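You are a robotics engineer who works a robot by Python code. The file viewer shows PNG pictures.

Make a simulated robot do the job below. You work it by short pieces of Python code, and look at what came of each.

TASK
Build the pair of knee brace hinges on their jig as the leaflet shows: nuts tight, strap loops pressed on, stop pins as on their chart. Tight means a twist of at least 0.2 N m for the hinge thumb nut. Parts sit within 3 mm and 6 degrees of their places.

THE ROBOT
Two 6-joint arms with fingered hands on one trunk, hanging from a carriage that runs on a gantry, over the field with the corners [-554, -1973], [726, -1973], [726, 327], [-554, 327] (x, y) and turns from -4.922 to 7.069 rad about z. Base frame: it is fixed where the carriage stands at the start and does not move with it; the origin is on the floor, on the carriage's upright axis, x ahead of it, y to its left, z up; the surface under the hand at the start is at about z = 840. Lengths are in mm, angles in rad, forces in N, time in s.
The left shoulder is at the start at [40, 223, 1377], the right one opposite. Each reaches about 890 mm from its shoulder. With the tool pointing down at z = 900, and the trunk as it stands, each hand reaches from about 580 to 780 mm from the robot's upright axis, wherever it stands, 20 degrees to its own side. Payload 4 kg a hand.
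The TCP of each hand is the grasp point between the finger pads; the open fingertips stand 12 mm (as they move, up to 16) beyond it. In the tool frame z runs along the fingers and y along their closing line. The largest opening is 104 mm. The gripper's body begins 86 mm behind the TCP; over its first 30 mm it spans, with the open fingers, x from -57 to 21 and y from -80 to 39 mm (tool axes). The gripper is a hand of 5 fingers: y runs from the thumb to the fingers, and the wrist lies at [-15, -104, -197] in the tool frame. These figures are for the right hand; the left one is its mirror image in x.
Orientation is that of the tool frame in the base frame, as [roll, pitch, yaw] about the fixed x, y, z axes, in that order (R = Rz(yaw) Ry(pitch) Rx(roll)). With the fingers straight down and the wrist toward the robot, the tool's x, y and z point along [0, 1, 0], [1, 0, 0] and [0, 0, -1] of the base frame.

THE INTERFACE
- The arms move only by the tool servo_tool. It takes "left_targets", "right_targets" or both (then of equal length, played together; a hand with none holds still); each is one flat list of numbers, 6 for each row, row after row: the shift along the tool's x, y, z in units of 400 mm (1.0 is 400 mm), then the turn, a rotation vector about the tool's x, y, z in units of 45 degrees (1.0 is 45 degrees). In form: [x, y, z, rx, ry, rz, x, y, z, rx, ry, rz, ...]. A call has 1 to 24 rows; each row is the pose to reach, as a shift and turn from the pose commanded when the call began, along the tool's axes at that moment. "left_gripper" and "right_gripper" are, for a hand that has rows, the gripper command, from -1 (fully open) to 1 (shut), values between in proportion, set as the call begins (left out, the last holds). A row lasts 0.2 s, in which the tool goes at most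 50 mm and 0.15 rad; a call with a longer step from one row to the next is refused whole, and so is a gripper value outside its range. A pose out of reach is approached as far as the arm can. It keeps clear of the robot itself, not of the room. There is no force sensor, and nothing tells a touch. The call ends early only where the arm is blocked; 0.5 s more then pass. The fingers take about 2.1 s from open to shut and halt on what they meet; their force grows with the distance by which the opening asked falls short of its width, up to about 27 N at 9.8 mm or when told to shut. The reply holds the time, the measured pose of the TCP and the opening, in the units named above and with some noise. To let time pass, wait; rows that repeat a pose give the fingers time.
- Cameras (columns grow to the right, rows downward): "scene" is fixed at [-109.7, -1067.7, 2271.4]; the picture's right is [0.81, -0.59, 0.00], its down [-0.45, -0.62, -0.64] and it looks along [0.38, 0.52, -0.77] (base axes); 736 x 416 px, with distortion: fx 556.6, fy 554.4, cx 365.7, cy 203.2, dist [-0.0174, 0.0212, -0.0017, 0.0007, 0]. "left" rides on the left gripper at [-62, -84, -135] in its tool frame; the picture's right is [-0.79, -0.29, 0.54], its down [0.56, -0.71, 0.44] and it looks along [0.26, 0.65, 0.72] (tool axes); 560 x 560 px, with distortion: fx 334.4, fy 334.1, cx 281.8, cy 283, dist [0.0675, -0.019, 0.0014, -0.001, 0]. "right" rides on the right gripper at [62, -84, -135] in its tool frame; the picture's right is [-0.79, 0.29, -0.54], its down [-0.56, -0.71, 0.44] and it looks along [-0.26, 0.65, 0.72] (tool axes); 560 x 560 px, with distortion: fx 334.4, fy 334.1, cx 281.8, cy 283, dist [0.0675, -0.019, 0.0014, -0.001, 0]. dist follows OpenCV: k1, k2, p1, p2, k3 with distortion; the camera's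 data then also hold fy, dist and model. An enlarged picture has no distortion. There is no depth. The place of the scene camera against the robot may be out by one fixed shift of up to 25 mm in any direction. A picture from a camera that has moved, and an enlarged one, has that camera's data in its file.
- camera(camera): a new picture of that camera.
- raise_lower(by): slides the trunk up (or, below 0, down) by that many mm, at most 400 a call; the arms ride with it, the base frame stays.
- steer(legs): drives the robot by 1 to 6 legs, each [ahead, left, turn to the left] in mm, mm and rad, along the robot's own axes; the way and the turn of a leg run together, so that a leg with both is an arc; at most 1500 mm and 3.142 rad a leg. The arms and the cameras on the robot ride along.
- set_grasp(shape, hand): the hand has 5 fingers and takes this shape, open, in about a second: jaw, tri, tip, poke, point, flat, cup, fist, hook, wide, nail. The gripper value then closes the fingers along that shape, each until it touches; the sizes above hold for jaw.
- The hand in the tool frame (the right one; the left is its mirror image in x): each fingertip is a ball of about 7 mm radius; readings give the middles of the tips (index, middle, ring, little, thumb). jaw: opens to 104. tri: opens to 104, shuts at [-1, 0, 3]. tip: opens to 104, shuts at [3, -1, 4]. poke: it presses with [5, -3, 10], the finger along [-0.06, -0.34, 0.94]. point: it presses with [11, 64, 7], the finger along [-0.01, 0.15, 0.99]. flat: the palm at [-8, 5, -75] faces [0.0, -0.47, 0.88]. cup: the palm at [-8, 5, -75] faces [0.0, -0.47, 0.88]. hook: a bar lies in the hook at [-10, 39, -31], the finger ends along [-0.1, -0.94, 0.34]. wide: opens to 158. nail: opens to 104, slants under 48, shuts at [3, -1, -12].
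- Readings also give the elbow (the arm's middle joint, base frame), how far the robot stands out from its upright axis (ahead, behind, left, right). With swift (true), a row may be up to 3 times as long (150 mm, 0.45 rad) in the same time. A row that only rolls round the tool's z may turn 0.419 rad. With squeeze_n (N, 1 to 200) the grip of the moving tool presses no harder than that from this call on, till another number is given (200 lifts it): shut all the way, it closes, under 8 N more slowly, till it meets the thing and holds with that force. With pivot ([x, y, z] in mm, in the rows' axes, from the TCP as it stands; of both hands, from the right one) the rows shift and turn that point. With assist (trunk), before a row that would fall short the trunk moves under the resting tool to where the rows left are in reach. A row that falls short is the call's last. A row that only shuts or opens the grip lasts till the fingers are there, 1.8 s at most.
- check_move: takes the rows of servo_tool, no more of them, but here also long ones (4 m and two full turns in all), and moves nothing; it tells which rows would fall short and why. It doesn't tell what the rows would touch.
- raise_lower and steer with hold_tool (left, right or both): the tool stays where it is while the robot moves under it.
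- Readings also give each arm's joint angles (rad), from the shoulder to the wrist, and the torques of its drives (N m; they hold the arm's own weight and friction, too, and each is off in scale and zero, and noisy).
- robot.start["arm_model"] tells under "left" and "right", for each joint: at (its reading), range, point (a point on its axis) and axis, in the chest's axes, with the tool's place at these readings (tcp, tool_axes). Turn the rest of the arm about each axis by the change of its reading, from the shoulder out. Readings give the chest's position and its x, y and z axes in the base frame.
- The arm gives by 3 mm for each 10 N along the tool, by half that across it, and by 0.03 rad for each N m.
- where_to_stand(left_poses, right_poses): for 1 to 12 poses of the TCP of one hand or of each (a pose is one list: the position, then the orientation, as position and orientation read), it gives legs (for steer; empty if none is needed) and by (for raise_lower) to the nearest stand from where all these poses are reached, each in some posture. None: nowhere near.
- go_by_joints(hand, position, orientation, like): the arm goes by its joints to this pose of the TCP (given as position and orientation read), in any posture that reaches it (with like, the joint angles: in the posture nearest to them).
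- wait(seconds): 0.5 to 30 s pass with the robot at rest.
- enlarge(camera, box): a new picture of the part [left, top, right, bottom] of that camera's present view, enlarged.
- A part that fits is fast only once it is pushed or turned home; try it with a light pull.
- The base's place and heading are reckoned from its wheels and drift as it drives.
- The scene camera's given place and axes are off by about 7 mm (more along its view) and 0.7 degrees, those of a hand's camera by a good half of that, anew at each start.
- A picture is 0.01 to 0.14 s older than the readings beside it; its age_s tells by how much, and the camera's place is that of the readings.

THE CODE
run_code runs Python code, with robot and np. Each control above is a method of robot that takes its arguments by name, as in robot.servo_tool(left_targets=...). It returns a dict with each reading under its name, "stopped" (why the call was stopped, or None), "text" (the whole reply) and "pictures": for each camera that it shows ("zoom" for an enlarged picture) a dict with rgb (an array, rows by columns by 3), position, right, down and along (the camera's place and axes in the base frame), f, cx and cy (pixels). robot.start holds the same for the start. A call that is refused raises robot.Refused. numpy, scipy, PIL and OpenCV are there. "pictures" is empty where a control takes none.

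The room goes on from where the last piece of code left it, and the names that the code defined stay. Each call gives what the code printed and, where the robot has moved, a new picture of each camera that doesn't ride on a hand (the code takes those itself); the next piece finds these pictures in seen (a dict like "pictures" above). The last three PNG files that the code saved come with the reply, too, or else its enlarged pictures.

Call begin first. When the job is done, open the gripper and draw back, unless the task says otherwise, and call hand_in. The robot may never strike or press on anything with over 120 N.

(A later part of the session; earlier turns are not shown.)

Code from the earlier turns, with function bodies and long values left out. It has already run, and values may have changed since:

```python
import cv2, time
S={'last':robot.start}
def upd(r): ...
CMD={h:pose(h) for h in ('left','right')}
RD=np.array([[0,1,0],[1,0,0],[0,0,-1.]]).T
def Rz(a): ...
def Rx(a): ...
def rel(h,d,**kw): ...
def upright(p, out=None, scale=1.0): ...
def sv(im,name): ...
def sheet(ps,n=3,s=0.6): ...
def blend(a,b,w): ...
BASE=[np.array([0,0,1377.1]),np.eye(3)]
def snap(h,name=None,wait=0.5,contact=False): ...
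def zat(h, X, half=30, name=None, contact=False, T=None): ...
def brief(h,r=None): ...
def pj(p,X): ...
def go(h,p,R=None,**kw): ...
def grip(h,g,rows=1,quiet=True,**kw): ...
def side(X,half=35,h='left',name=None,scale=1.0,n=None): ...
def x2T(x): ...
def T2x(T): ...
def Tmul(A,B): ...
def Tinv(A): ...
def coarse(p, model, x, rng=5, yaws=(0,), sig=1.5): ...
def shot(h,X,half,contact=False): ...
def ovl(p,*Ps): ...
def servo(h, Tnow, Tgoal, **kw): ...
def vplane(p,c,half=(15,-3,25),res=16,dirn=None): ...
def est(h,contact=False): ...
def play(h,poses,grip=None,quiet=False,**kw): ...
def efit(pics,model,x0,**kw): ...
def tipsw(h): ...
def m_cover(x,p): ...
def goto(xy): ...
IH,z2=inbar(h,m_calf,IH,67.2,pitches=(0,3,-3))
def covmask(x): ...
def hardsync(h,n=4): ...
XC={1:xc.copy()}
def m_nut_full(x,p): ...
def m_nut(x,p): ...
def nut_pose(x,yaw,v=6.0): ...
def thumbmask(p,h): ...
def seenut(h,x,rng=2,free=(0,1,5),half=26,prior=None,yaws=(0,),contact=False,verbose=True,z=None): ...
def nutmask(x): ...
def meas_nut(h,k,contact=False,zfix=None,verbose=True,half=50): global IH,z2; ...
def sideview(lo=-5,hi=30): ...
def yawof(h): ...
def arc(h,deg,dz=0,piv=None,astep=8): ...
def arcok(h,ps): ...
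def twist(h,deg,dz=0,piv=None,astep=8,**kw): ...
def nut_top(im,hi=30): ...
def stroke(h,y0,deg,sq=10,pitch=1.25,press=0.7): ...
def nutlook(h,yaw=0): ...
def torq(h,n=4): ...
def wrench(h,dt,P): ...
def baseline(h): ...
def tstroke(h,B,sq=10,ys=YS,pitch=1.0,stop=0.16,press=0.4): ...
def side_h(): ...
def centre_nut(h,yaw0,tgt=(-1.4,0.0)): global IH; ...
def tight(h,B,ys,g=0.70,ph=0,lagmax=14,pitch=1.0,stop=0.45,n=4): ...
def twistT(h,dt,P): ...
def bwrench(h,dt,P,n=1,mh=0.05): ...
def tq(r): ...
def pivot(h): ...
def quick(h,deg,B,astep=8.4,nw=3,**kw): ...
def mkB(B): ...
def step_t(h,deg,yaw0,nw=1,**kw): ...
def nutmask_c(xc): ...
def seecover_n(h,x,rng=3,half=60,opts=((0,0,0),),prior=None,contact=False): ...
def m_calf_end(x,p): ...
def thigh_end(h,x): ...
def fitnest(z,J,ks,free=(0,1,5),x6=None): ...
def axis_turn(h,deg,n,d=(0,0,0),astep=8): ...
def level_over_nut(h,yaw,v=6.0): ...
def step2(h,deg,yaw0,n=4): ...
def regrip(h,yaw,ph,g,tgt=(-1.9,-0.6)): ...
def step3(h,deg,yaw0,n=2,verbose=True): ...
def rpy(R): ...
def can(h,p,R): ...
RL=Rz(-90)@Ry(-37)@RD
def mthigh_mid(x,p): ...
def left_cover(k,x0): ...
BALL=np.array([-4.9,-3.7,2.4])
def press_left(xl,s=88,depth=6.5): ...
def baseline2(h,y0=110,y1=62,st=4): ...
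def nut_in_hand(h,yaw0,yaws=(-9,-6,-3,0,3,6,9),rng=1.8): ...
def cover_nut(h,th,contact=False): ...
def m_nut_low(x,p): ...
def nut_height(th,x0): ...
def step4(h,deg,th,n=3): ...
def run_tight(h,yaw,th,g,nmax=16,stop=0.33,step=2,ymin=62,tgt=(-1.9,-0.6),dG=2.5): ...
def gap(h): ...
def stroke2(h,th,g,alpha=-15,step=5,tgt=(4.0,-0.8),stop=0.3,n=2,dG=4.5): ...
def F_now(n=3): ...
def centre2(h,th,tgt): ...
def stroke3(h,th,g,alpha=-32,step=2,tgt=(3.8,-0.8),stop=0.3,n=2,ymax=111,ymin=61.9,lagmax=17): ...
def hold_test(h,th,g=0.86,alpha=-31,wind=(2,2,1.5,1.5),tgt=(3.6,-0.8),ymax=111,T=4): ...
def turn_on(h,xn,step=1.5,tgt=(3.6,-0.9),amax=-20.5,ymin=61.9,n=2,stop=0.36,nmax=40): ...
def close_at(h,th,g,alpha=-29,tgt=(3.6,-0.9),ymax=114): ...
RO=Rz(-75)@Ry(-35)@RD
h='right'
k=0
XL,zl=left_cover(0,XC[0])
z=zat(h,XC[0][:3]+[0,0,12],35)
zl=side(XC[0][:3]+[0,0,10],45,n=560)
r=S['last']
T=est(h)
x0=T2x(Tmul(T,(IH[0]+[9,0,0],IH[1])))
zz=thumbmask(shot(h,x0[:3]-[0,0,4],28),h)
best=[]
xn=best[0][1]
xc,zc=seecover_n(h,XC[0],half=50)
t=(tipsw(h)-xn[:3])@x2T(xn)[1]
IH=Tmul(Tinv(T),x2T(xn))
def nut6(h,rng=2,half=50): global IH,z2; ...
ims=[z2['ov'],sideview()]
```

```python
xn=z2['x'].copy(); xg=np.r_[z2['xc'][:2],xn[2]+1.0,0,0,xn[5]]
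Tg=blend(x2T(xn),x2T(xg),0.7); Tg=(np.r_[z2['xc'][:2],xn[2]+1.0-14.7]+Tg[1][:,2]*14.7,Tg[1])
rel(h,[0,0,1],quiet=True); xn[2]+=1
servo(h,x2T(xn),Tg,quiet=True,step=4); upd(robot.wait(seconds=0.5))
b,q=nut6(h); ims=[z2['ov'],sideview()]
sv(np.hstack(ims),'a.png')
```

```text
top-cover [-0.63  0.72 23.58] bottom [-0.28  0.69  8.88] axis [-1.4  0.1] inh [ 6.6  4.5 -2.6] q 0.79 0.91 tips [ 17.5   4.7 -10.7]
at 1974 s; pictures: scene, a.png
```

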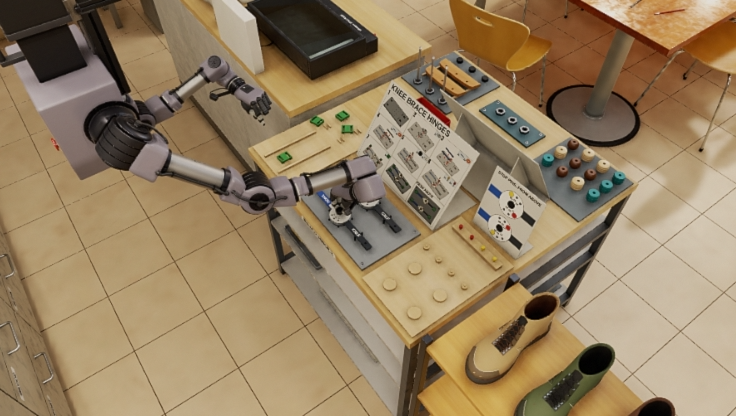

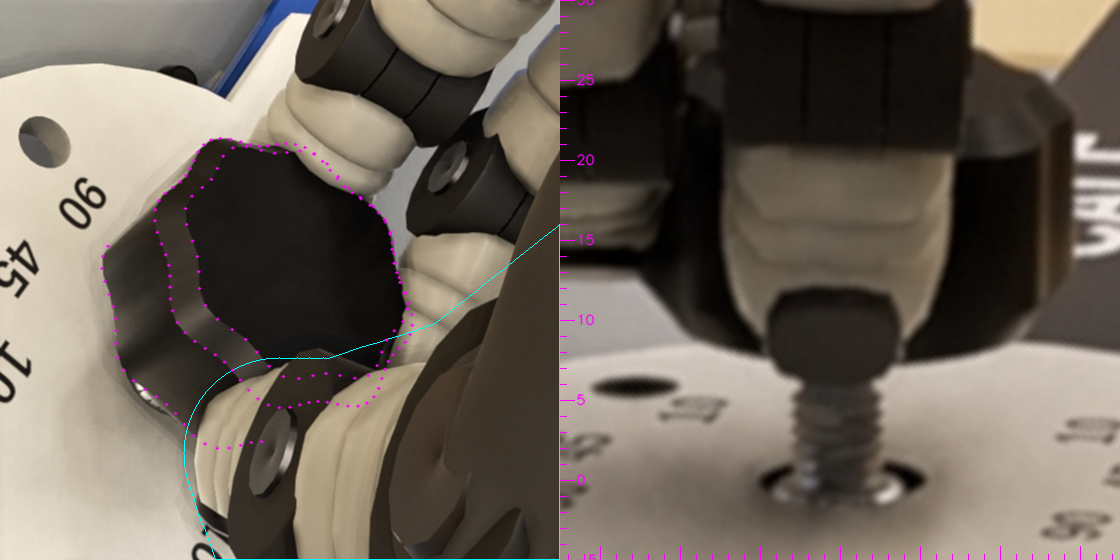

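```python
rel(h,[0.7,-0.7,-1.8],step=2,quiet=True)
b,q=nut6(h); ims=[sideview()]
for i in range(3):
    if q<0.65 or np.hypot(*b[:2])>1.3: break
    rel(h,[-0.6*b[0],-0.6*b[1],-1.5],step=2,quiet=True)
    b,q=nut6(h); ims.append(sideview()); brief(h)
sv(sheet([z2['ov']]+ims,3,0.9),'a.png')
```

```text
top-cover [-0.03 -0.56 21.48] bottom [ 0.38 -0.56  6.78] axis [-1.6  0. ] inh [ 6.6  4.6 -2.5] q 0.84 0.9 tips [ 17.5   4.7 -10.7]
top-cover [ 0.14 -0.44 20.49] bottom [ 0.54 -0.44  5.79] axis [-1.6 -0. ] inh [ 6.5  4.6 -2.5] q 0.84 0.9 tips [ 17.5   4.7 -10.7]
right t 1974.9 cmd [ 450.5 -124.7  890.9] fk-cmd [-0.3 -1.2  0.5] [-0.2 -0.  -0.1] w 10.5  
top-cover [-0.03  0.69 18.66] bottom [0.8  0.51 3.99] axis [-3.2  0.7] inh [ 6.8  4.8 -2.3] q 0.79 0.9 tips [ 17.7   4.7 -10.7]
right t 1975.6 cmd [ 450.1 -124.4  889.4] fk-cmd [-0.4 -0.2  0.2] [-0.2 -0.1 -0.1] w 9.2  
top-cover [ 0.61  0.64 17.24] bottom [0.78 0.63 2.55] axis [-0.6  0. ] inh [ 6.4  4.8 -2.7] q 0.79 0.9 tips [ 17.7   4.7 -10.7]
right t 1976.1 cmd [ 449.7 -124.7  887.9] fk-cmd [0.3 0.4 0. ] [-0.1 -0.  -0.1] w 9.1
at 1976 s; pictures: scene, a.png
```

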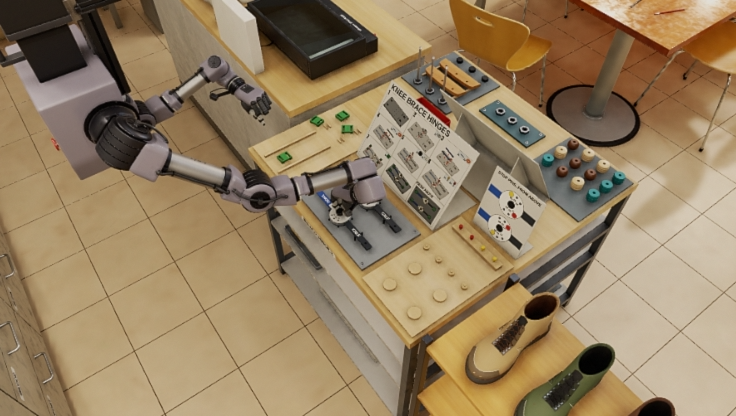

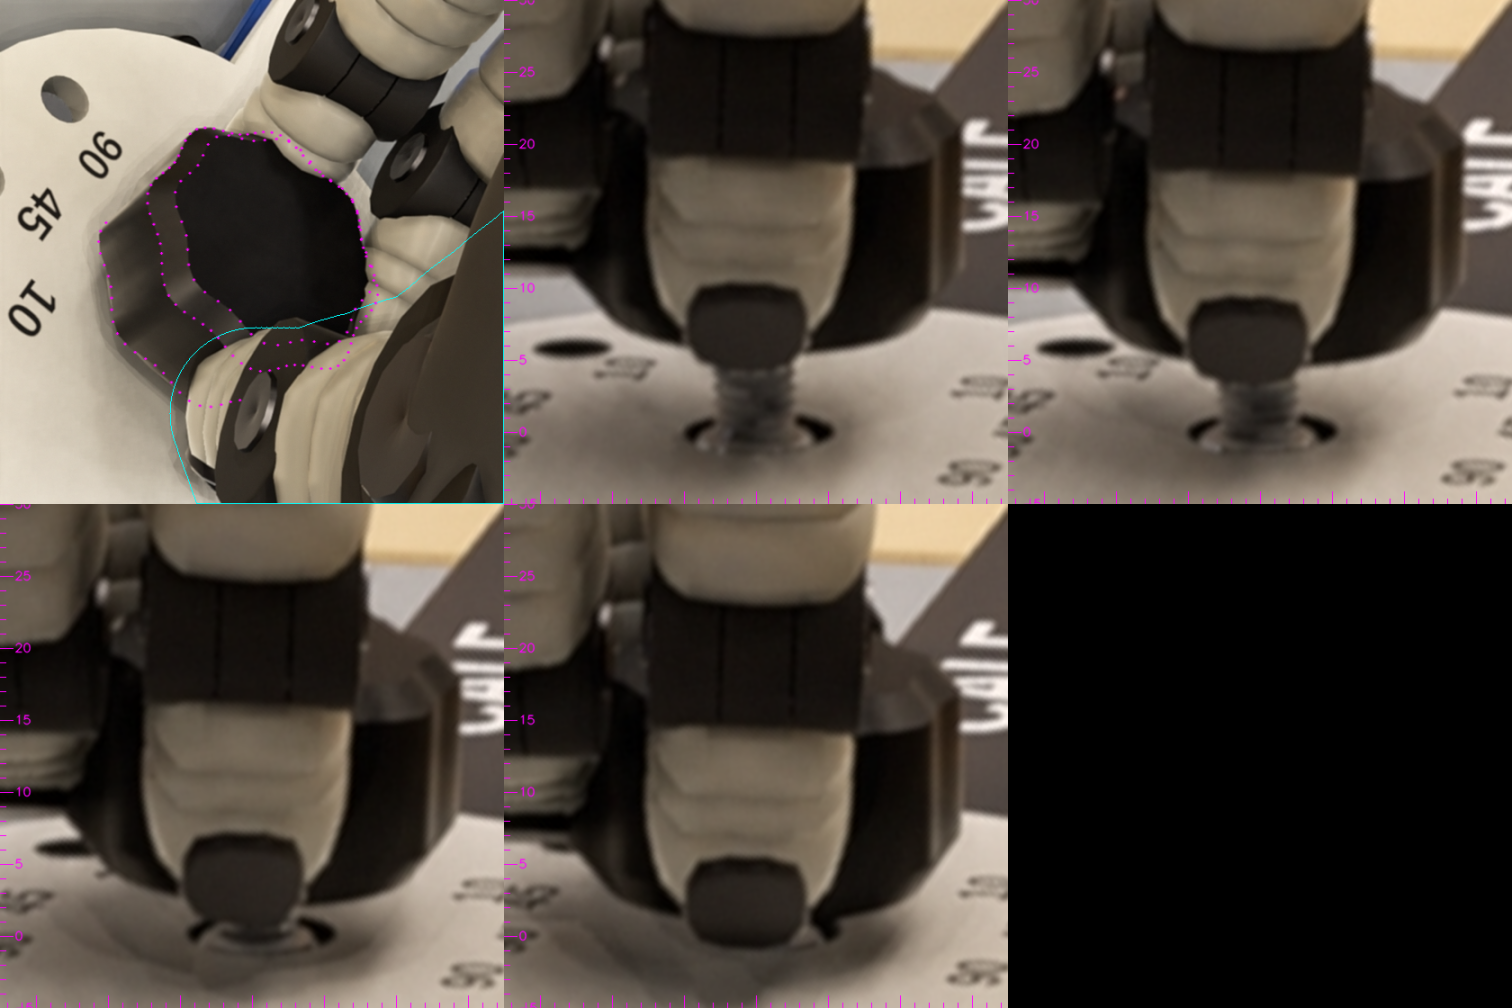

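```python
rel(h,[-0.3,-0.3,-0.5],quiet=True); b,q=nut6(h)
ims=[]
for i in range(2):
    twist(h,-45,dz=-0.15,astep=8); brief(h); b,q=nut6(h); ims+=[z2['ov'],sideview()]
    if q<0.6: break
    print('nut yaw',z2['x'][5].round(1),'hand',round(yawof(h),1),'cover',z2['xc'].round(1))
sv(sheet(ims,2,0.9),'a.png')
```

```text
top-cover [ 0.61  0.65 17.19] bottom [0.77 0.66 2.49] axis [-0.6 -0. ] inh [ 6.4  4.8 -2.5] q 0.81 0.9 tips [ 17.7   4.7 -10.7]
right t 1978.5 cmd [ 444.7 -128.9  887.3] fk-cmd [ 0.8 -0.2  1.5] [-0.1 -0.2  0. ] w 9.2  
top-cover [ 1.21  0.3  16.73] bottom [1.42 0.2  2.03] axis [-0.8  0.4] inh [ 6.8  4.  -2.9] q 0.76 0.94 tips [ 17.1   3.7 -10.7]
nut yaw 64.0 hand 52.7 cover [ 440.5 -122.1  873.9    0.     0.    88.8]
right t 1980.5 cmd [ 438.7 -129.   887.1] fk-cmd [ 0.4 -0.5  0.4] [ 0.2 -0.3 -0.1] w 9.2  
top-cover [ 0.84 -0.61 17.49] bottom [ 0.77 -0.66  2.79] axis [0.3 0.2] inh [ 6.8  4.3 -2.8] q 0.81 0.98 tips [ 17.5   4.5 -10.7]
nut yaw 18.5 hand 7.7 cover [ 441.1 -121.1  872.8    0.     0.    88.8]
at 1981 s; pictures: scene, a.png
```

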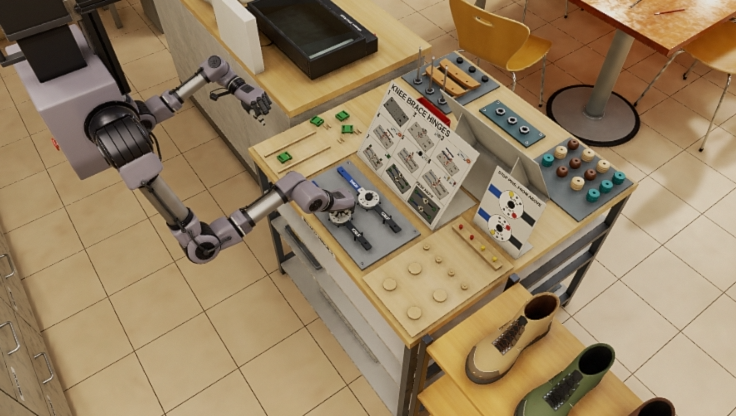

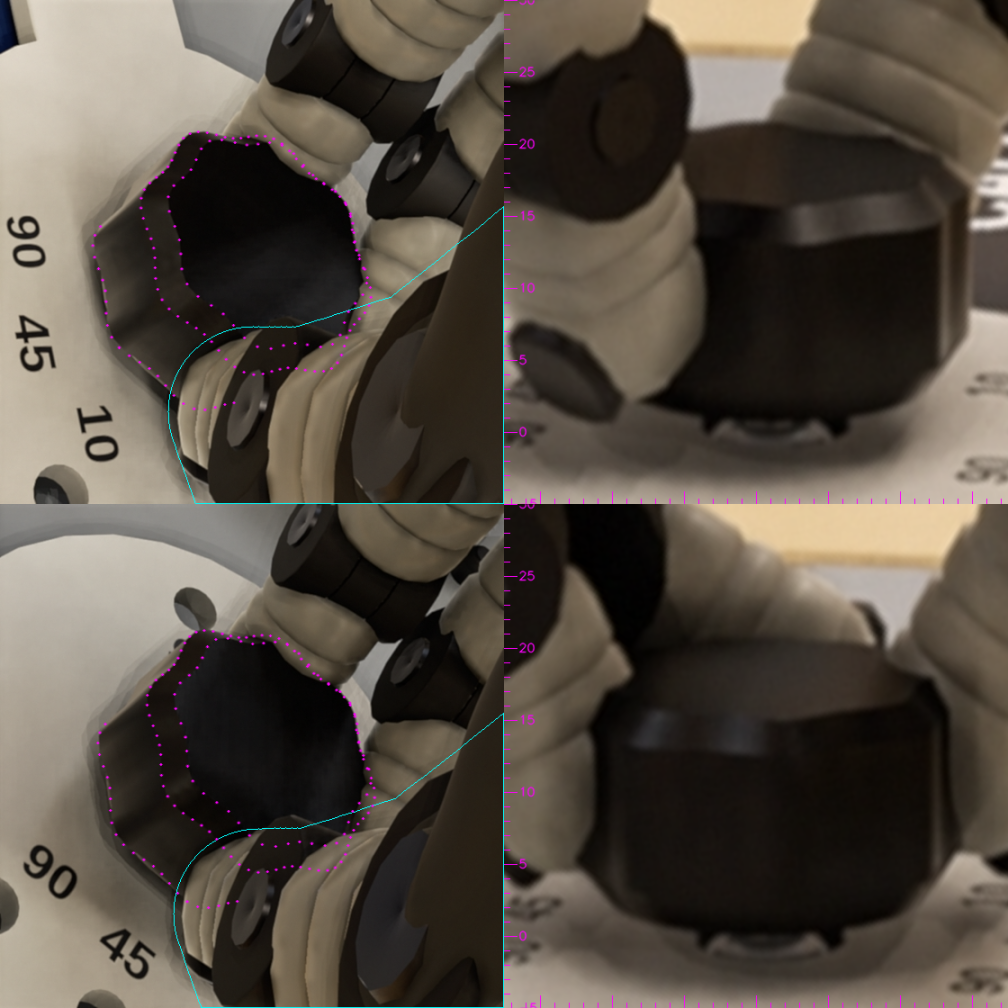

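```python
for i in range(2):
    twist(h,-45,dz=-0.15,astep=8,piv=CMD[h][0]+CMD[h][1]@(IH[0]+[0.4,-0.6,0])); brief(h); b,q=nut6(h)
    print('nut yaw',z2['x'][5].round(1),'hand',round(yawof(h),1),'cover',z2['xc'].round(1))
    if q<0.6: raise RuntimeError
rel(h,[0,0,0.6],quiet=True); grip(h,0.2,squeeze_n=200)
twist(h,0-yawof(h),astep=8.4)
b,q=nut6(h); a=sideview(); print(nut_top(a))
sv(np.hstack([z2['ov'],a]),'a.png')
```

```text
right t 1982.6 cmd [ 434.1 -125.   887. ] fk-cmd [ 0.3 -0.4  1. ] [-0.2 -0.3  0. ] w 7.9  
top-cover [ 0.39 -0.78 17.56] bottom [ 0.3  -0.61  2.86] axis [ 0.3 -0.7] inh [ 7.4  4.3 -2.9] q 0.79 0.97 tips [ 17.5   5.2 -10. ]
nut yaw -26.9 hand -37.3 cover [ 441.4 -120.8  872.7    0.     0.    88.6]
right t 1984.7 cmd [ 433.3 -118.5  886.8] fk-cmd [ 0.2 -1.   1.4] [-0.2  0.1 -0.3] w 7.5  
top-cover [-0.16 -1.12 16.75] bottom [-0.02 -1.03  2.05] axis [-0.6 -0.3] inh [ 7.5  3.8 -2.5] q 0.9 0.9 tips [ 17.5   5.2 -10.1]
nut yaw -70.8 hand -82.3 cover [ 441.5 -120.1  873.     0.     0.    88.6]
top-cover [ 1.05 -0.83 17.06] bottom [ 1.02 -0.8   2.36] axis [ 0.1 -0.1] inh [ 7.5  6.4 -2. ] q 0.92 0.96 tips [ 27.8  27.  -28.1]
20.53125
at 1990 s; pictures: scene, a.png
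```

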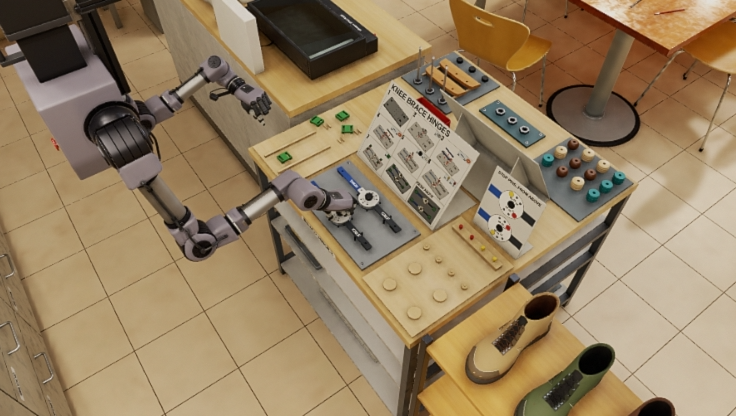

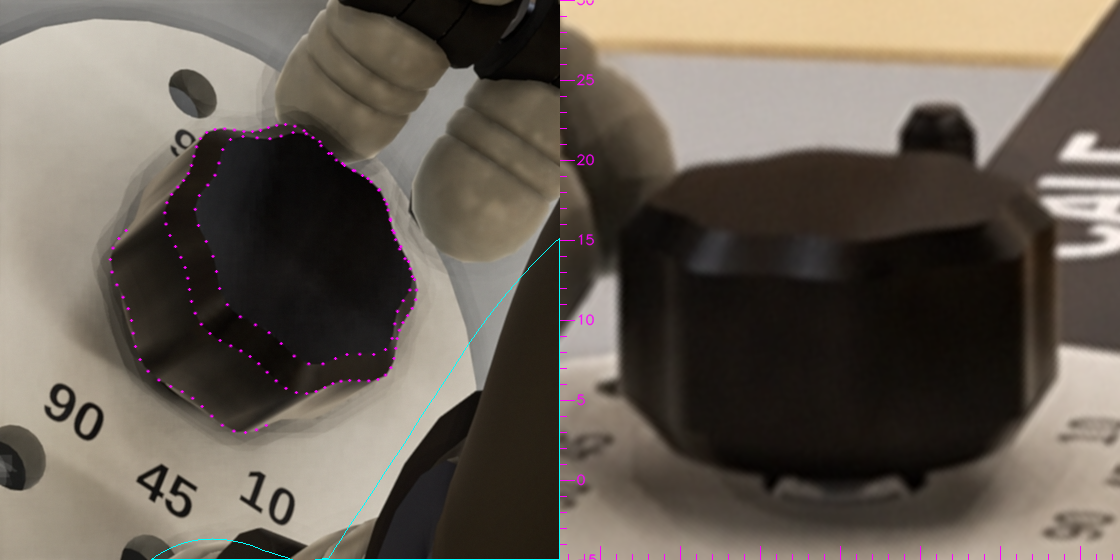

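```python
xn=z2['x'].copy(); xc=z2['xc']; XC[0][:2]=xc[:2]; XC[0][2]=873.3
print('phase',xn[5]%45)
IH=(np.array([-2.0,-0.9,-1.7]),(RD@Rx(-1)).T)
top=np.r_[(xn[:2]+xc[:2])/2,XC[0][2]+17.5]; Rg=Rz(0)@RD@Rx(-1)
go(h,top-Rg@IH[0],Rg,step=4); upd(robot.wait(seconds=0.5))
ph,a,z=nutlook(h,0)
def recentre(h,z,n=2):
    T=z['T']; e=z['x'][:3]-(T[0]+T[1]@IH[0]); e[2]=0
    if np.hypot(*e[:2])>0.4: rel(h,0.8*e,quiet=True)
    return e
print(recentre(h,z))
y0=ph+45*np.floor((108-ph)/45); print(y0)
stroke(h,y0,-180,sq=9); ph,a2,z=nutlook(h,0)
sv(np.hstack([a,a2,z['ov']]),'a.png')
```

```text
phase 18.994597527822226
right t 1991.4 cmd [ 444.3 -118.9  889.1] fk-cmd [-1.3 -1.3 -0.8] [-0.4  0.1  0. ] w 39.4  
side top 20.59 nut-cover [ 1.17 -1.07 16.53] phase 18.9 cover yaw 88.45 nut-pivot [ 0.87 -0.79 -0.02]
[ 0.87  -0.791  0.   ]
63.909915904559554
right t 2005.1 cmd [ 445.4 -123.2  887.8] fk-cmd [-1.3 -0.4  0.4] [-0.2 -0.  -0.1] w 20.3  
side top 20.11 nut-cover [ 1.17 -0.92 16.12] phase 20.0 cover yaw 89.02 nut-pivot [ 0.89 -0.15 -0.48]
at 2011 s; pictures: scene, a.png
```

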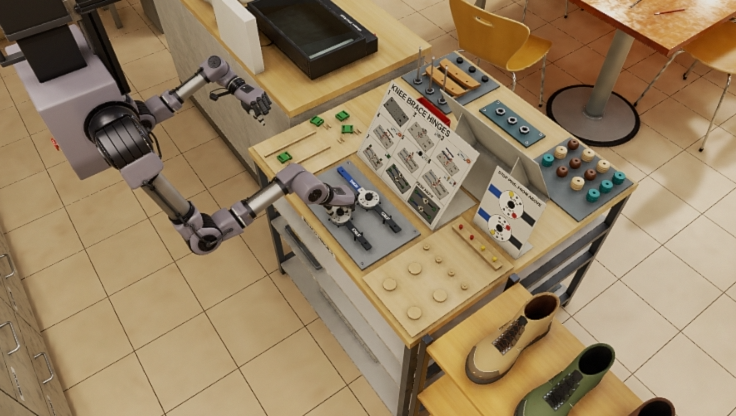

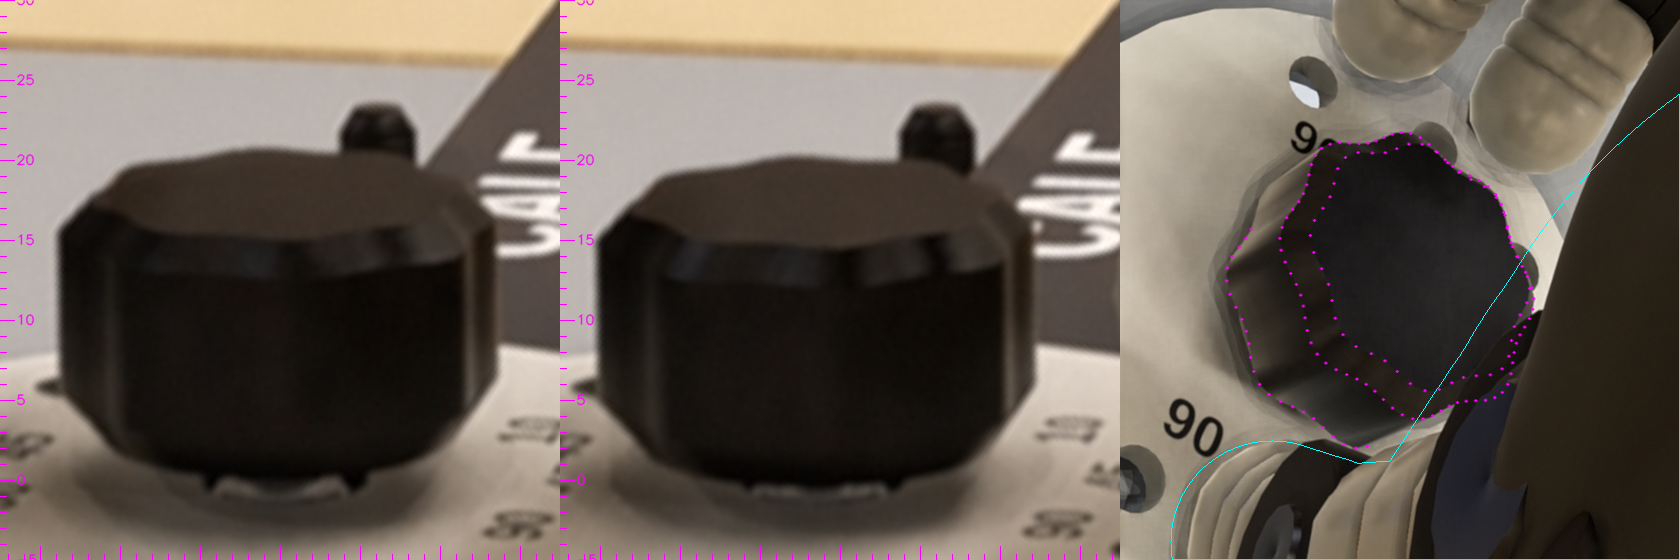

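```python
def nutlook2(h,th,yaw=0):
    twist(h,yaw-yawof(h),astep=8.4); a=sideview(); top=nut_top(a)-2.9
    T=est(h); x0=XC[k].copy(); x0[:2]=(T[0]+T[1]@IH[0])[:2]
    z=shot(h,x0[:3]+[0,0,6]+T[1]@[12,0,0],45); zq=dict(z); zq['mask']=z['mask'].copy()
    for P in nutmask_c(x0+[0,0,2,0,0,0]): cv2.fillConvexPoly(zq['mask'],cv2.convexHull(pj(z,P).astype(np.int32)),0)
    xc=efit([zq],m_cover,coarse(zq,m_cover,x0,rng=3),search=(1.2,0.6,0.3),prior=[4,4,2,2,2,2],verbose=False); qc=S['q']
    xn,zn=seenut(h,np.r_[xc[:3]+[0,0,top-0.7],0,0,th],free=(0,1,2,5),yaws=(-15,-7,0,7,15,22),verbose=False)
    e=xc[:3]+[0,0,top]-(T[0]+T[1]@IH[0])
    print('top',round(top,2),'phase',round(xn[5]%45,1),'cover',xc.round(1),'q',round(qc,2),round(S['q'],2),'e',e.round(2))
    if qc<0.7 or np.abs(xc[3:5]).max()>1.2: sv(ovl(zq,m_cover(xc,z)[0]),'a.png'); raise RuntimeError('check')
    rel(h,e*[0.8,0.8,0.5],quiet=True)
    return xn[5]%45,top,a,zn
ph,top,a,zn=nutlook2(h,ph); ims=[]
for i in range(4):
    y0=ph+45*np.floor((109-ph)/45)
    stroke(h,y0,-180,sq=9,pitch=1.0,press=0.4); ph,top,a,zn=nutlook2(h,ph); ims.append(a)
sv(sheet(ims,4,0.7),'a.png')
```

```text
top 17.19 phase 20.1 cover [ 443.6 -120.9  873.6    0.3    0.4   88.9] q 1.0 0.85 e [-0.41  0.74  0.51]
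right t 2023.9 cmd [ 445.1 -122.6  887.8] fk-cmd [-0.5 -1.1  0.6] [-0.   0.1 -0.2] w 20.5  
top 16.69 phase 17.5 cover [ 442.8 -121.1  873.7    0.3    0.    89. ] q 0.99 0.84 e [-0.84 -0.17  0.51]
right t 2042.6 cmd [ 445.2 -121.3  887.6] fk-cmd [-0.7 -0.2  0.2] [0.1 0.1 0.1] w 20.3  
top 16.19 phase 15.1 cover [ 442.6 -121.2  874.1    0.3    0.2   89.1] q 0.98 0.88 e [-0.38 -0.09  0.57]
right t 2061.6 cmd [ 444.9 -121.5  887.4] fk-cmd [ 0.6 -0.8  0.3] [-0.2  0.  -0.3] w 19.0  
top 15.71 phase 10.1 cover [ 442.6 -120.9  873.9    0.3    0.2   89.1] q 0.99 0.84 e [0.03 0.25 0.26]
right t 2079.2 cmd [ 444.9 -121.5  887. ] fk-cmd [-0.4 -1.3  0.7] [-0.4  0.2 -0.3] w 17.8  
top 15.16 phase 7.8 cover [ 443.  -121.5  873.5    0.4    0.3   89. ] q 0.99 0.88 e [ 0.24 -0.49 -0.59]
at 2085 s; pictures: scene, a.png
```

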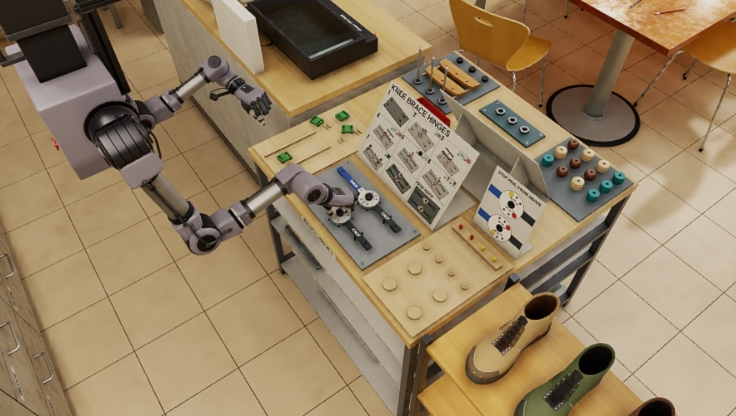

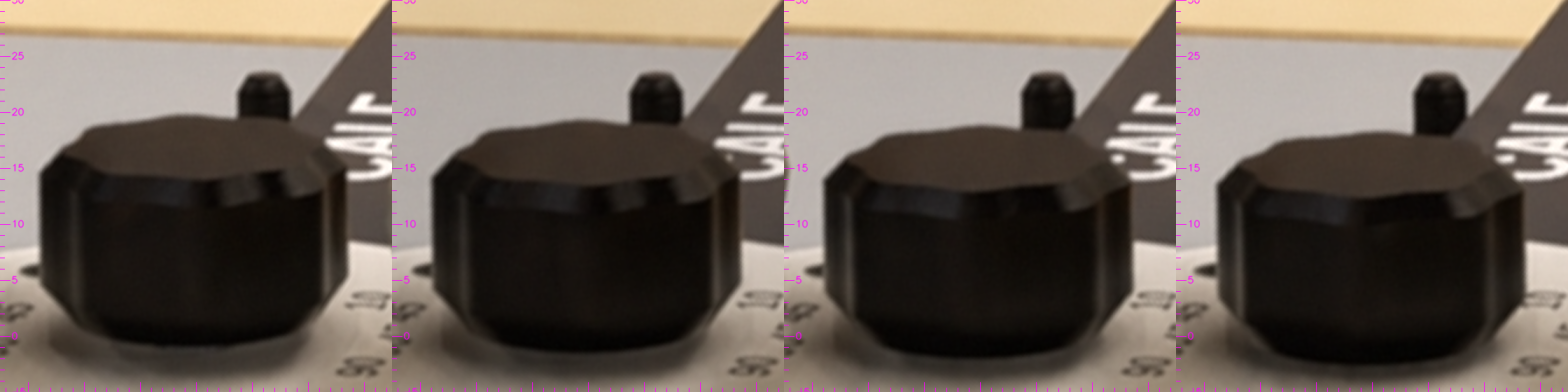

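```python
y0=ph+45*np.floor((109-ph)/45)
stroke(h,y0,-135,sq=9,pitch=1.0,press=0.3); ph,top,a,zn=nutlook2(h,ph)
y0=ph+45*np.floor((109-ph)/45)
twist(h,y0-yawof(h),astep=8.4); xn,z=centre2(h,y0,(-2.0,-0.9))
grip(h,1.0,squeeze_n=9); xn,z=cover_nut(h,xn[5]); l0=xn[5]-yawof(h); G0=gap(h); print('lag0',round(l0,1),z['inh'].round(1),G0,z['q'])
tot=0
for i in range(13):
    play(h,arc(h,-12,-0.03,None,6),quiet=True); xn,z=cover_nut(h,xn[5]-11); tot+=12
    lag=xn[5]-yawof(h)-l0
    print(tot,'lag',round(lag,1),'inh',z['inh'].round(1),'cov',z['xc'][3:].round(1),'gap',gap(h),z['q'])
    if lag>6 or np.abs(z['xc'][3:5]).max()>1.2 or gap(h)<G0-3 or abs(z['inh'][0]+2)>2.2: break
grip(h,0.25,squeeze_n=200); ph,top,a,zn=nutlook2(h,xn[5]%45)
sv(np.hstack([z['ov'],a]),'a.png')
```

```text
right t 2095.9 cmd [ 444.9 -120.3  886.4] fk-cmd [-0.1 -0.1  0.4] [-0.  -0.2 -0.1] w 18.5  
top 14.92 phase 7.1 cover [ 443.1 -121.   873.2    0.3    0.    88.8] q 0.99 0.94 e [ 0.31  0.37 -0.23]
centred [-2.4 -0.5 -1. ] nut 96.9 (np.float64(0.97), np.float64(0.9))
lag0 -0.1 [-2.2 -1.  -1.5] 34.2 (np.float64(0.97), np.float64(0.95))
12 lag 1.4 inh [-2.1 -0.8 -0.9] cov [-0.1 -0.1 88.8] gap 34.2 (np.float64(0.99), np.float64(0.92))
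24 lag 2.5 inh [-2.1 -1.1 -0.8] cov [ 0.3 -0.  88.7] gap 34.0 (np.float64(0.99), np.float64(0.78))
36 lag 3.3 inh [-1.9 -1.  -0.9] cov [ 0.2 -0.1 88.5] gap 33.8 (np.float64(1.0), np.float64(0.76))
48 lag 5.0 inh [-2.  -1.2 -1.2] cov [ 0.1 -0.  88.3] gap 34.0 (np.float64(1.0), np.float64(0.83))
60 lag 4.1 inh [-1.7 -1.2 -1. ] cov [ 0.4 -0.2 88.2] gap 34.8 (np.float64(1.0), np.float64(0.72))
72 lag 5.8 inh [-2.1 -1.  -1.1] cov [ 0.3  0.  88.2] gap 34.0 (np.float64(0.99), np.float64(0.79))
84 lag 7.6 inh [-2.2 -1.  -0.9] cov [ 0.3 -0.1 88.4] gap 34.2 (np.float64(0.99), np.float64(0.7))
top 14.8 phase 19.7 cover [ 443.5 -121.5  873.2    0.1    0.2   88.1] q 0.98 0.86 e [-0.83  0.3  -0.16]
at 2120 s; pictures: scene, a.png
```

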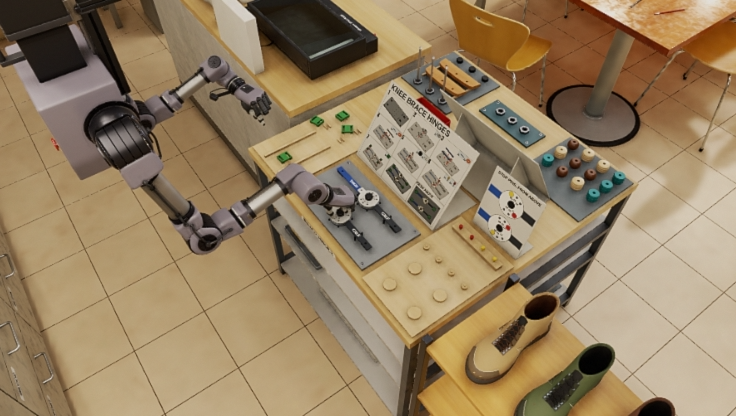

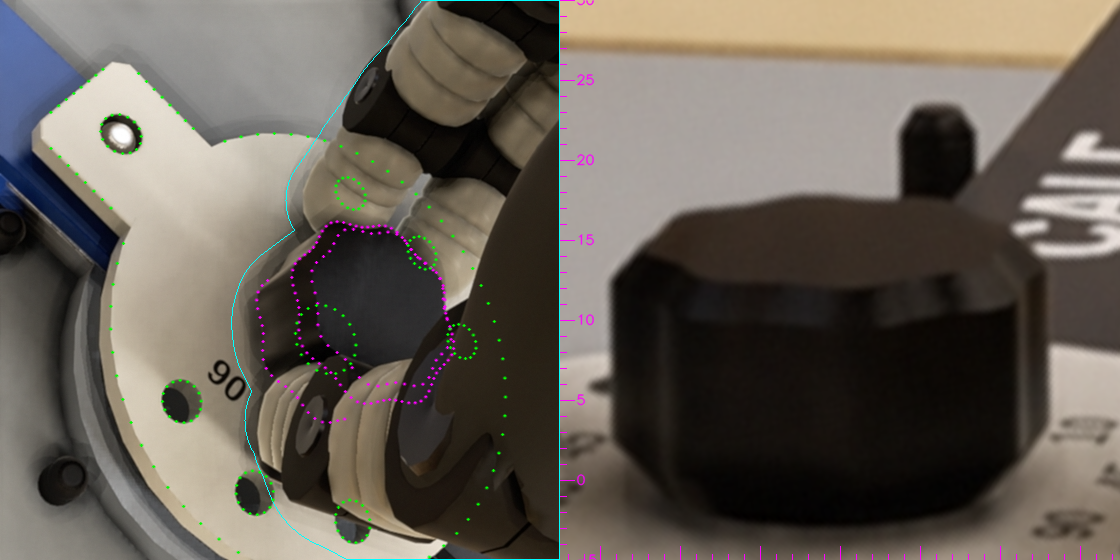

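```python
XC[0]=np.r_[443.3,-121.2,873.5,0,0,88.1]; TH=19.7
twist(h,90-yawof(h),astep=8.4); rel(h,[0,0,60],step=15,quiet=True)
upd(robot.set_grasp(shape='tip',hand='right')); grip(h,0.25,squeeze_n=200)
go('left',BASE[0]*[1,1,0]+[470,130,975],RO,quiet=True)
IH=(np.array([3.8,-0.8,-1.3]),(RD@Rx(-1.5)).T)
go(h,BASE[0]*[1,1,0]+[458,-113,945],Rz(90)@RD@Rx(-1.5))
goto([-12,-9]); hardsync(h,3)
xc,z=seecover_n(h,XC[0],rng=5); XC[0]=np.r_[xc[:3],0,0,xc[5]]
c,R=x2T(XC[0]); tgt=c+R@[90,0,0]; tgt[2]=925
go('left',tgt-RL@BALL,RL); upd(robot.wait(seconds=0.5)); hardsync('left',2)
xl,zl=left_cover(0,XC[0])
sv(np.hstack([z['ov'],zl['ov']]),'a.png')
```

```text
right t 2130.3 cmd [372.4 108.8 945. ] fk-cmd [-0.3 -0.9  1.5] [-0.3 -0.1 -0.3] w 38.6  
base [ -10.2  -11.  1377.1] 0.21
cover [ 444.51 -123.4   873.13    0.13    0.07   88.29] q 0.98
left t 2136.7 cmd [452.1 -34.9 929.1] fk-cmd [0.5 0.1 2. ] [-0.4 -0.7 -0.4] w 0.0  
fit [ 444.95 -121.79  872.92    0.02    0.2    88.17] n 175 good 0.98 med 0.034
at 2138 s; pictures: scene, a.png
```

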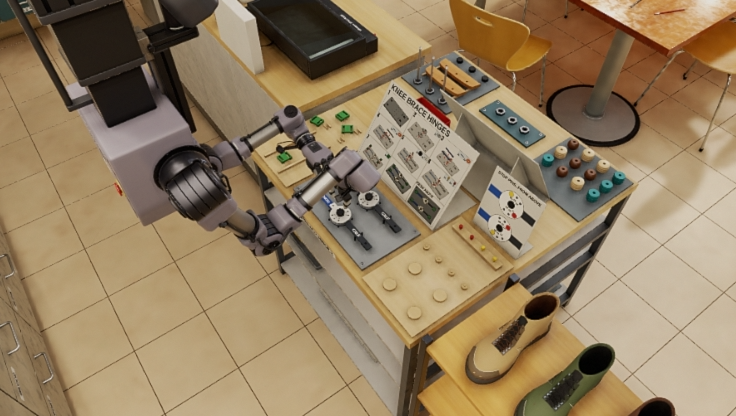

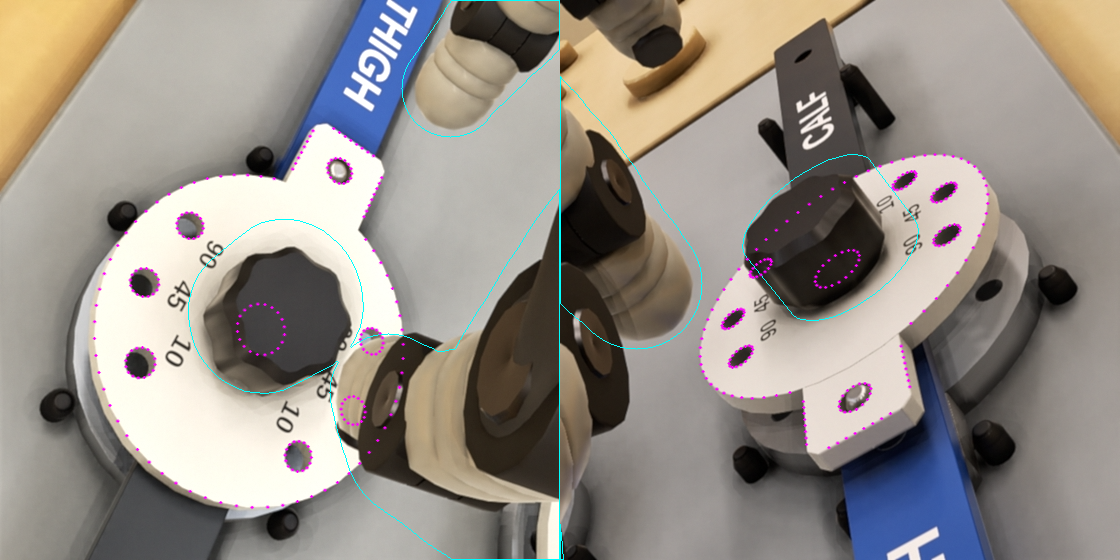

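```python
c,R=x2T(np.r_[xl[:3],0,0,xl[5]]); tgt=c+R@[88,0,0]; tgt[2]=893
go('left',tgt-RL@BALL,RL,step=12); upd(robot.wait(seconds=0.5))
xl,zl=left_cover(0,xl)
press_left(xl)
xc,z=seecover_n(h,XC[0],rng=3); XC[0]=np.r_[xc[:3],0,0,xc[5]]
Rg=Rz(90)@RD@Rx(-1.5); top=XC[0][:3]+[0,0,14.7]
go(h,top+[0,0,20]-Rg@IH[0],Rg,step=12,quiet=True); upd(robot.wait(seconds=0.5))
xc,z=seecover_n(h,XC[0],rng=3); XC[0]=np.r_[xc[:3],0,0,xc[5]]; top=XC[0][:3]+[0,0,14.7]
go(h,top-Rg@IH[0],Rg,step=6); upd(robot.wait(seconds=0.5))
xn,z=centre2(h,TH+90,(3.8,-0.9))
pl=snap('left')
sv(np.hstack([z['ov'],upright(pl,out=560)]),'a.png')
```

```text
left t 2139.2 cmd [452.7 -35.3 897.1] fk-cmd [-0.6 -0.3  0.4] [-0.2 -0.3 -0.1] w 0.0  
fit [ 445.55 -121.93  872.69    0.37    0.13   88.15] n 113 good 1.0 med 0.038
left t 2141.1 cmd [453.3 -35.5 878.7] fk-cmd [ 0.3 -0.3  0.2] [-0.1 -0.3 -0. ] w 0.0  
left t 2142.5 cmd [453.3 -35.5 874.7] fk-cmd [-0.3 -1.2  0.4] [-0.2 -0.2 -0. ] w 0.0  
left t 2143.6 cmd [453.3 -35.5 872.2] fk-cmd [-0.1 -0.6  0. ] [-0.1 -0.2 -0.1] w 0.0  
left t 2145.0 cmd [453.3 -35.5 869.7] fk-cmd [0.9 0.1 1.2] [-0.1 -0.3  0.1] w 0.0  
left t 2146.4 cmd [453.3 -35.5 867.7] fk-cmd [-0.2 -0.7  2.1] [-0.3 -0.1 -0. ] w 0.0  
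left t 2147.5 cmd [453.3 -35.5 866.2] fk-cmd [0.9 0.5 3. ] [-0.3 -0.2 -0.1] w 0.0  
left t 2148.5 cmd [453.3 -35.5 864.7] fk-cmd [0.4 0.  3.8] [-0.4 -0.1 -0.1] w 0.0  
cover [ 444.27 -123.77  873.18    0.1    -0.03   88.3 ] q 0.97
cover [ 444.33 -124.45  872.82    0.05   -0.2    88.43] q 0.98
right t 2152.1 cmd [ 448.1 -123.6  886.2] fk-cmd [1.5 0.9 1.1] [-0.2 -0.  -0.2] w 38.6  
centred [ 3.7 -0.8 -0.5] nut 110.2 (np.float64(0.98), np.float64(0.89))
at 2153 s; pictures: scene, a.png
```

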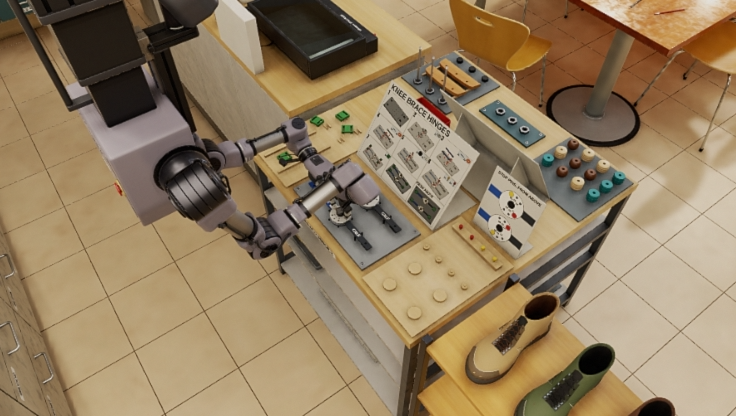

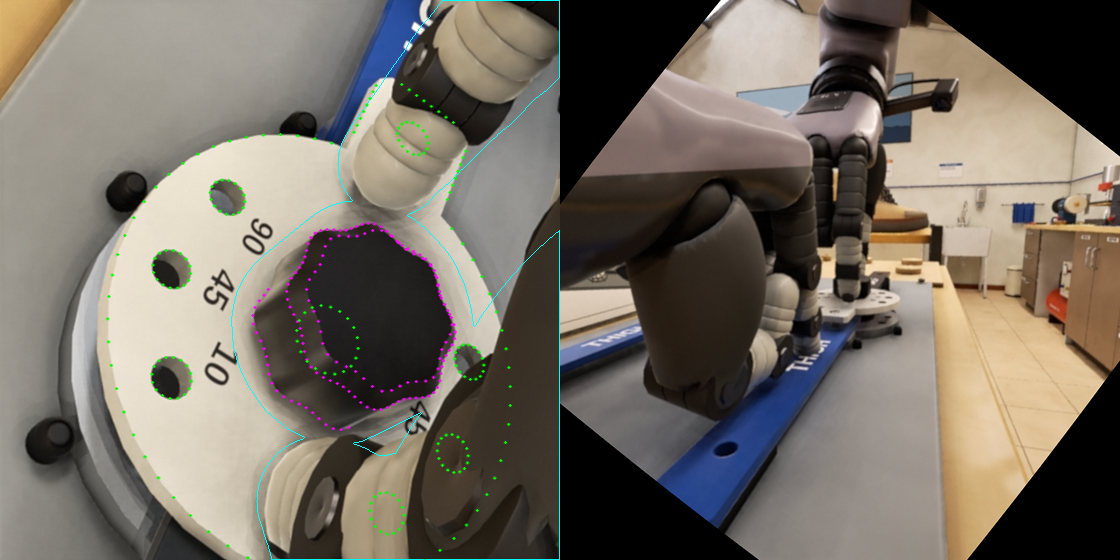

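```python
Bf=baseline2(h); RAW=[]
twist(h,90-yawof(h),astep=8)
xn,z=close_at(h,110.2,0.84)
xn,z,Ms=turn_on(h,xn,step=2.0,amax=-18,tgt=(3.8,-0.9),stop=0.33)
grip(h,0.25); xn,z=cover_nut(h,xn[5]); print(xn[5]-z['xc'][5],z['xc'].round(1)); sv(z['ov'],'a.png')
```

```text
baseline residual [0.113 0.123 0.072 0.083 0.008 0.018 0.009 0.002]
centred [ 2.9 -0.8 -0.3] nut 110.0 (np.float64(0.98), np.float64(0.89))
closed 0.68 nut-cover 23.0 inh [ 2.8 -3.3  2.9] cov [ 1.5 -2.4 88.6] G -0.9
Traceback (most recent call last):
  File "code281", line 3, in <module>
    xn,z=close_at(h,110.2,0.84)
         ~~~~~~~~^^^^^^^^^^^^^^
  File "code254", line 6, in close_at
    if gap(h)-15.5<14 or abs(z['inh'][0]-tgt[0])>2.2 or np.abs(z['xc'][3:5]).max()>1.3: grip(h,0.25); raise RuntimeError('bad close')
                                                                                                      ^^^^^^^^^^^^^^^^^^^^^^^^^^^^^^^
RuntimeError: bad close
at 2205 s; pictures: scene, 4414_zoom.png, 4417_zoom.png, 4427_zoom.png
```

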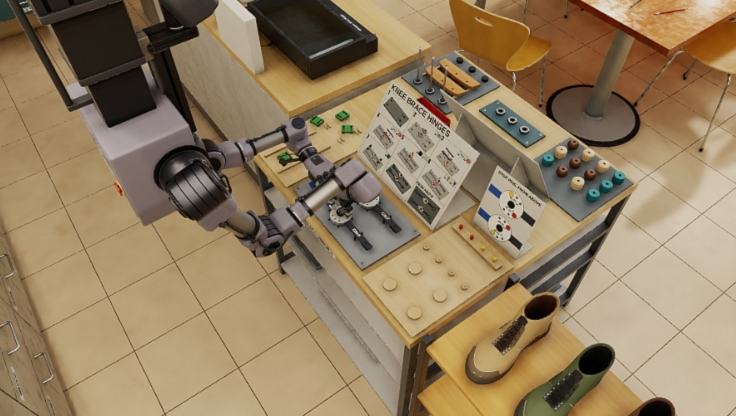

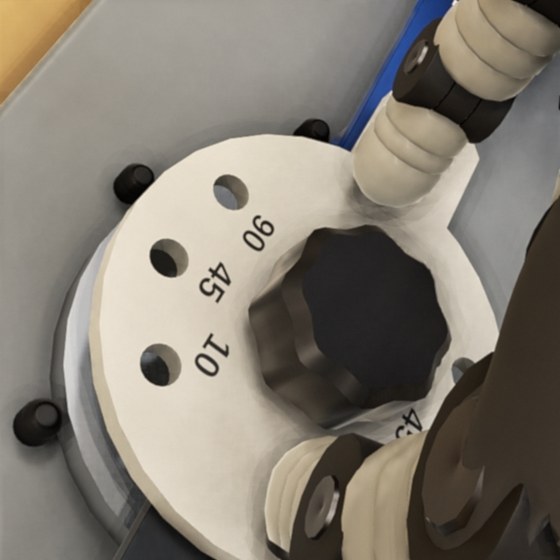

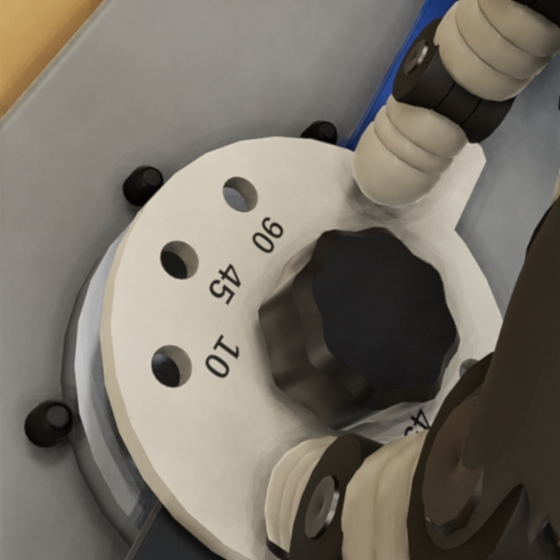

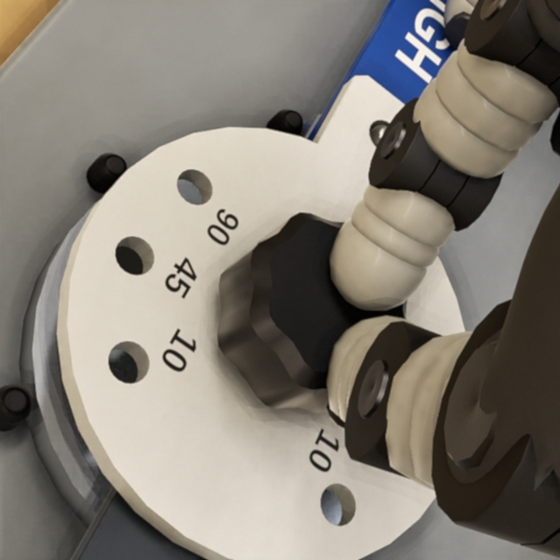

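```python
upd(robot.wait(seconds=0.5)); brief(h); brief('left')
xn,z=cover_nut(h,110); print(xn.round(1),z['xc'].round(2),z['inh'].round(1),z['q'])
print('tips',S['last']['right_fingertips'], (tipsw(h)-z['xc'][:3]).round(1))
zl=side(XC[0][:3]+[0,0,8],32,n=560)
sv(np.hstack([z['ov'],zl['up']]),'a.png')
```

```text
right t 2205.1 cmd [ 449.  -122.8  886.2] fk-cmd [-0.8  1.1  0.6] [-0.1  0.1  0.1] w 39.8  
left t 2205.1 cmd [453.3 -35.5 864.7] fk-cmd [0.5 0.7 3.9] [-0.2  0.1  0. ] w 0.0  
[ 445.6 -123.4  886.7    0.1   -0.1   96.4] [ 445.33 -124.26  872.65    0.11   -0.07   90.84] [ 3.7 -1.3 -0.4] (np.float64(0.99), np.float64(0.9))
tips [[8.3, 26.4, 4.4], [-9.9, -4.3, -46.5], [-26.8, -6.4, -55.9], [-42.1, -10.5, -62.0], [-1.1, -26.7, 2.8]] [[ -6.6  27.4  10. ]
 [ 13.9  -3.2  60.1]
 [  6.6 -24.9  10.2]]
at 2205 s; pictures: scene, a.png
```

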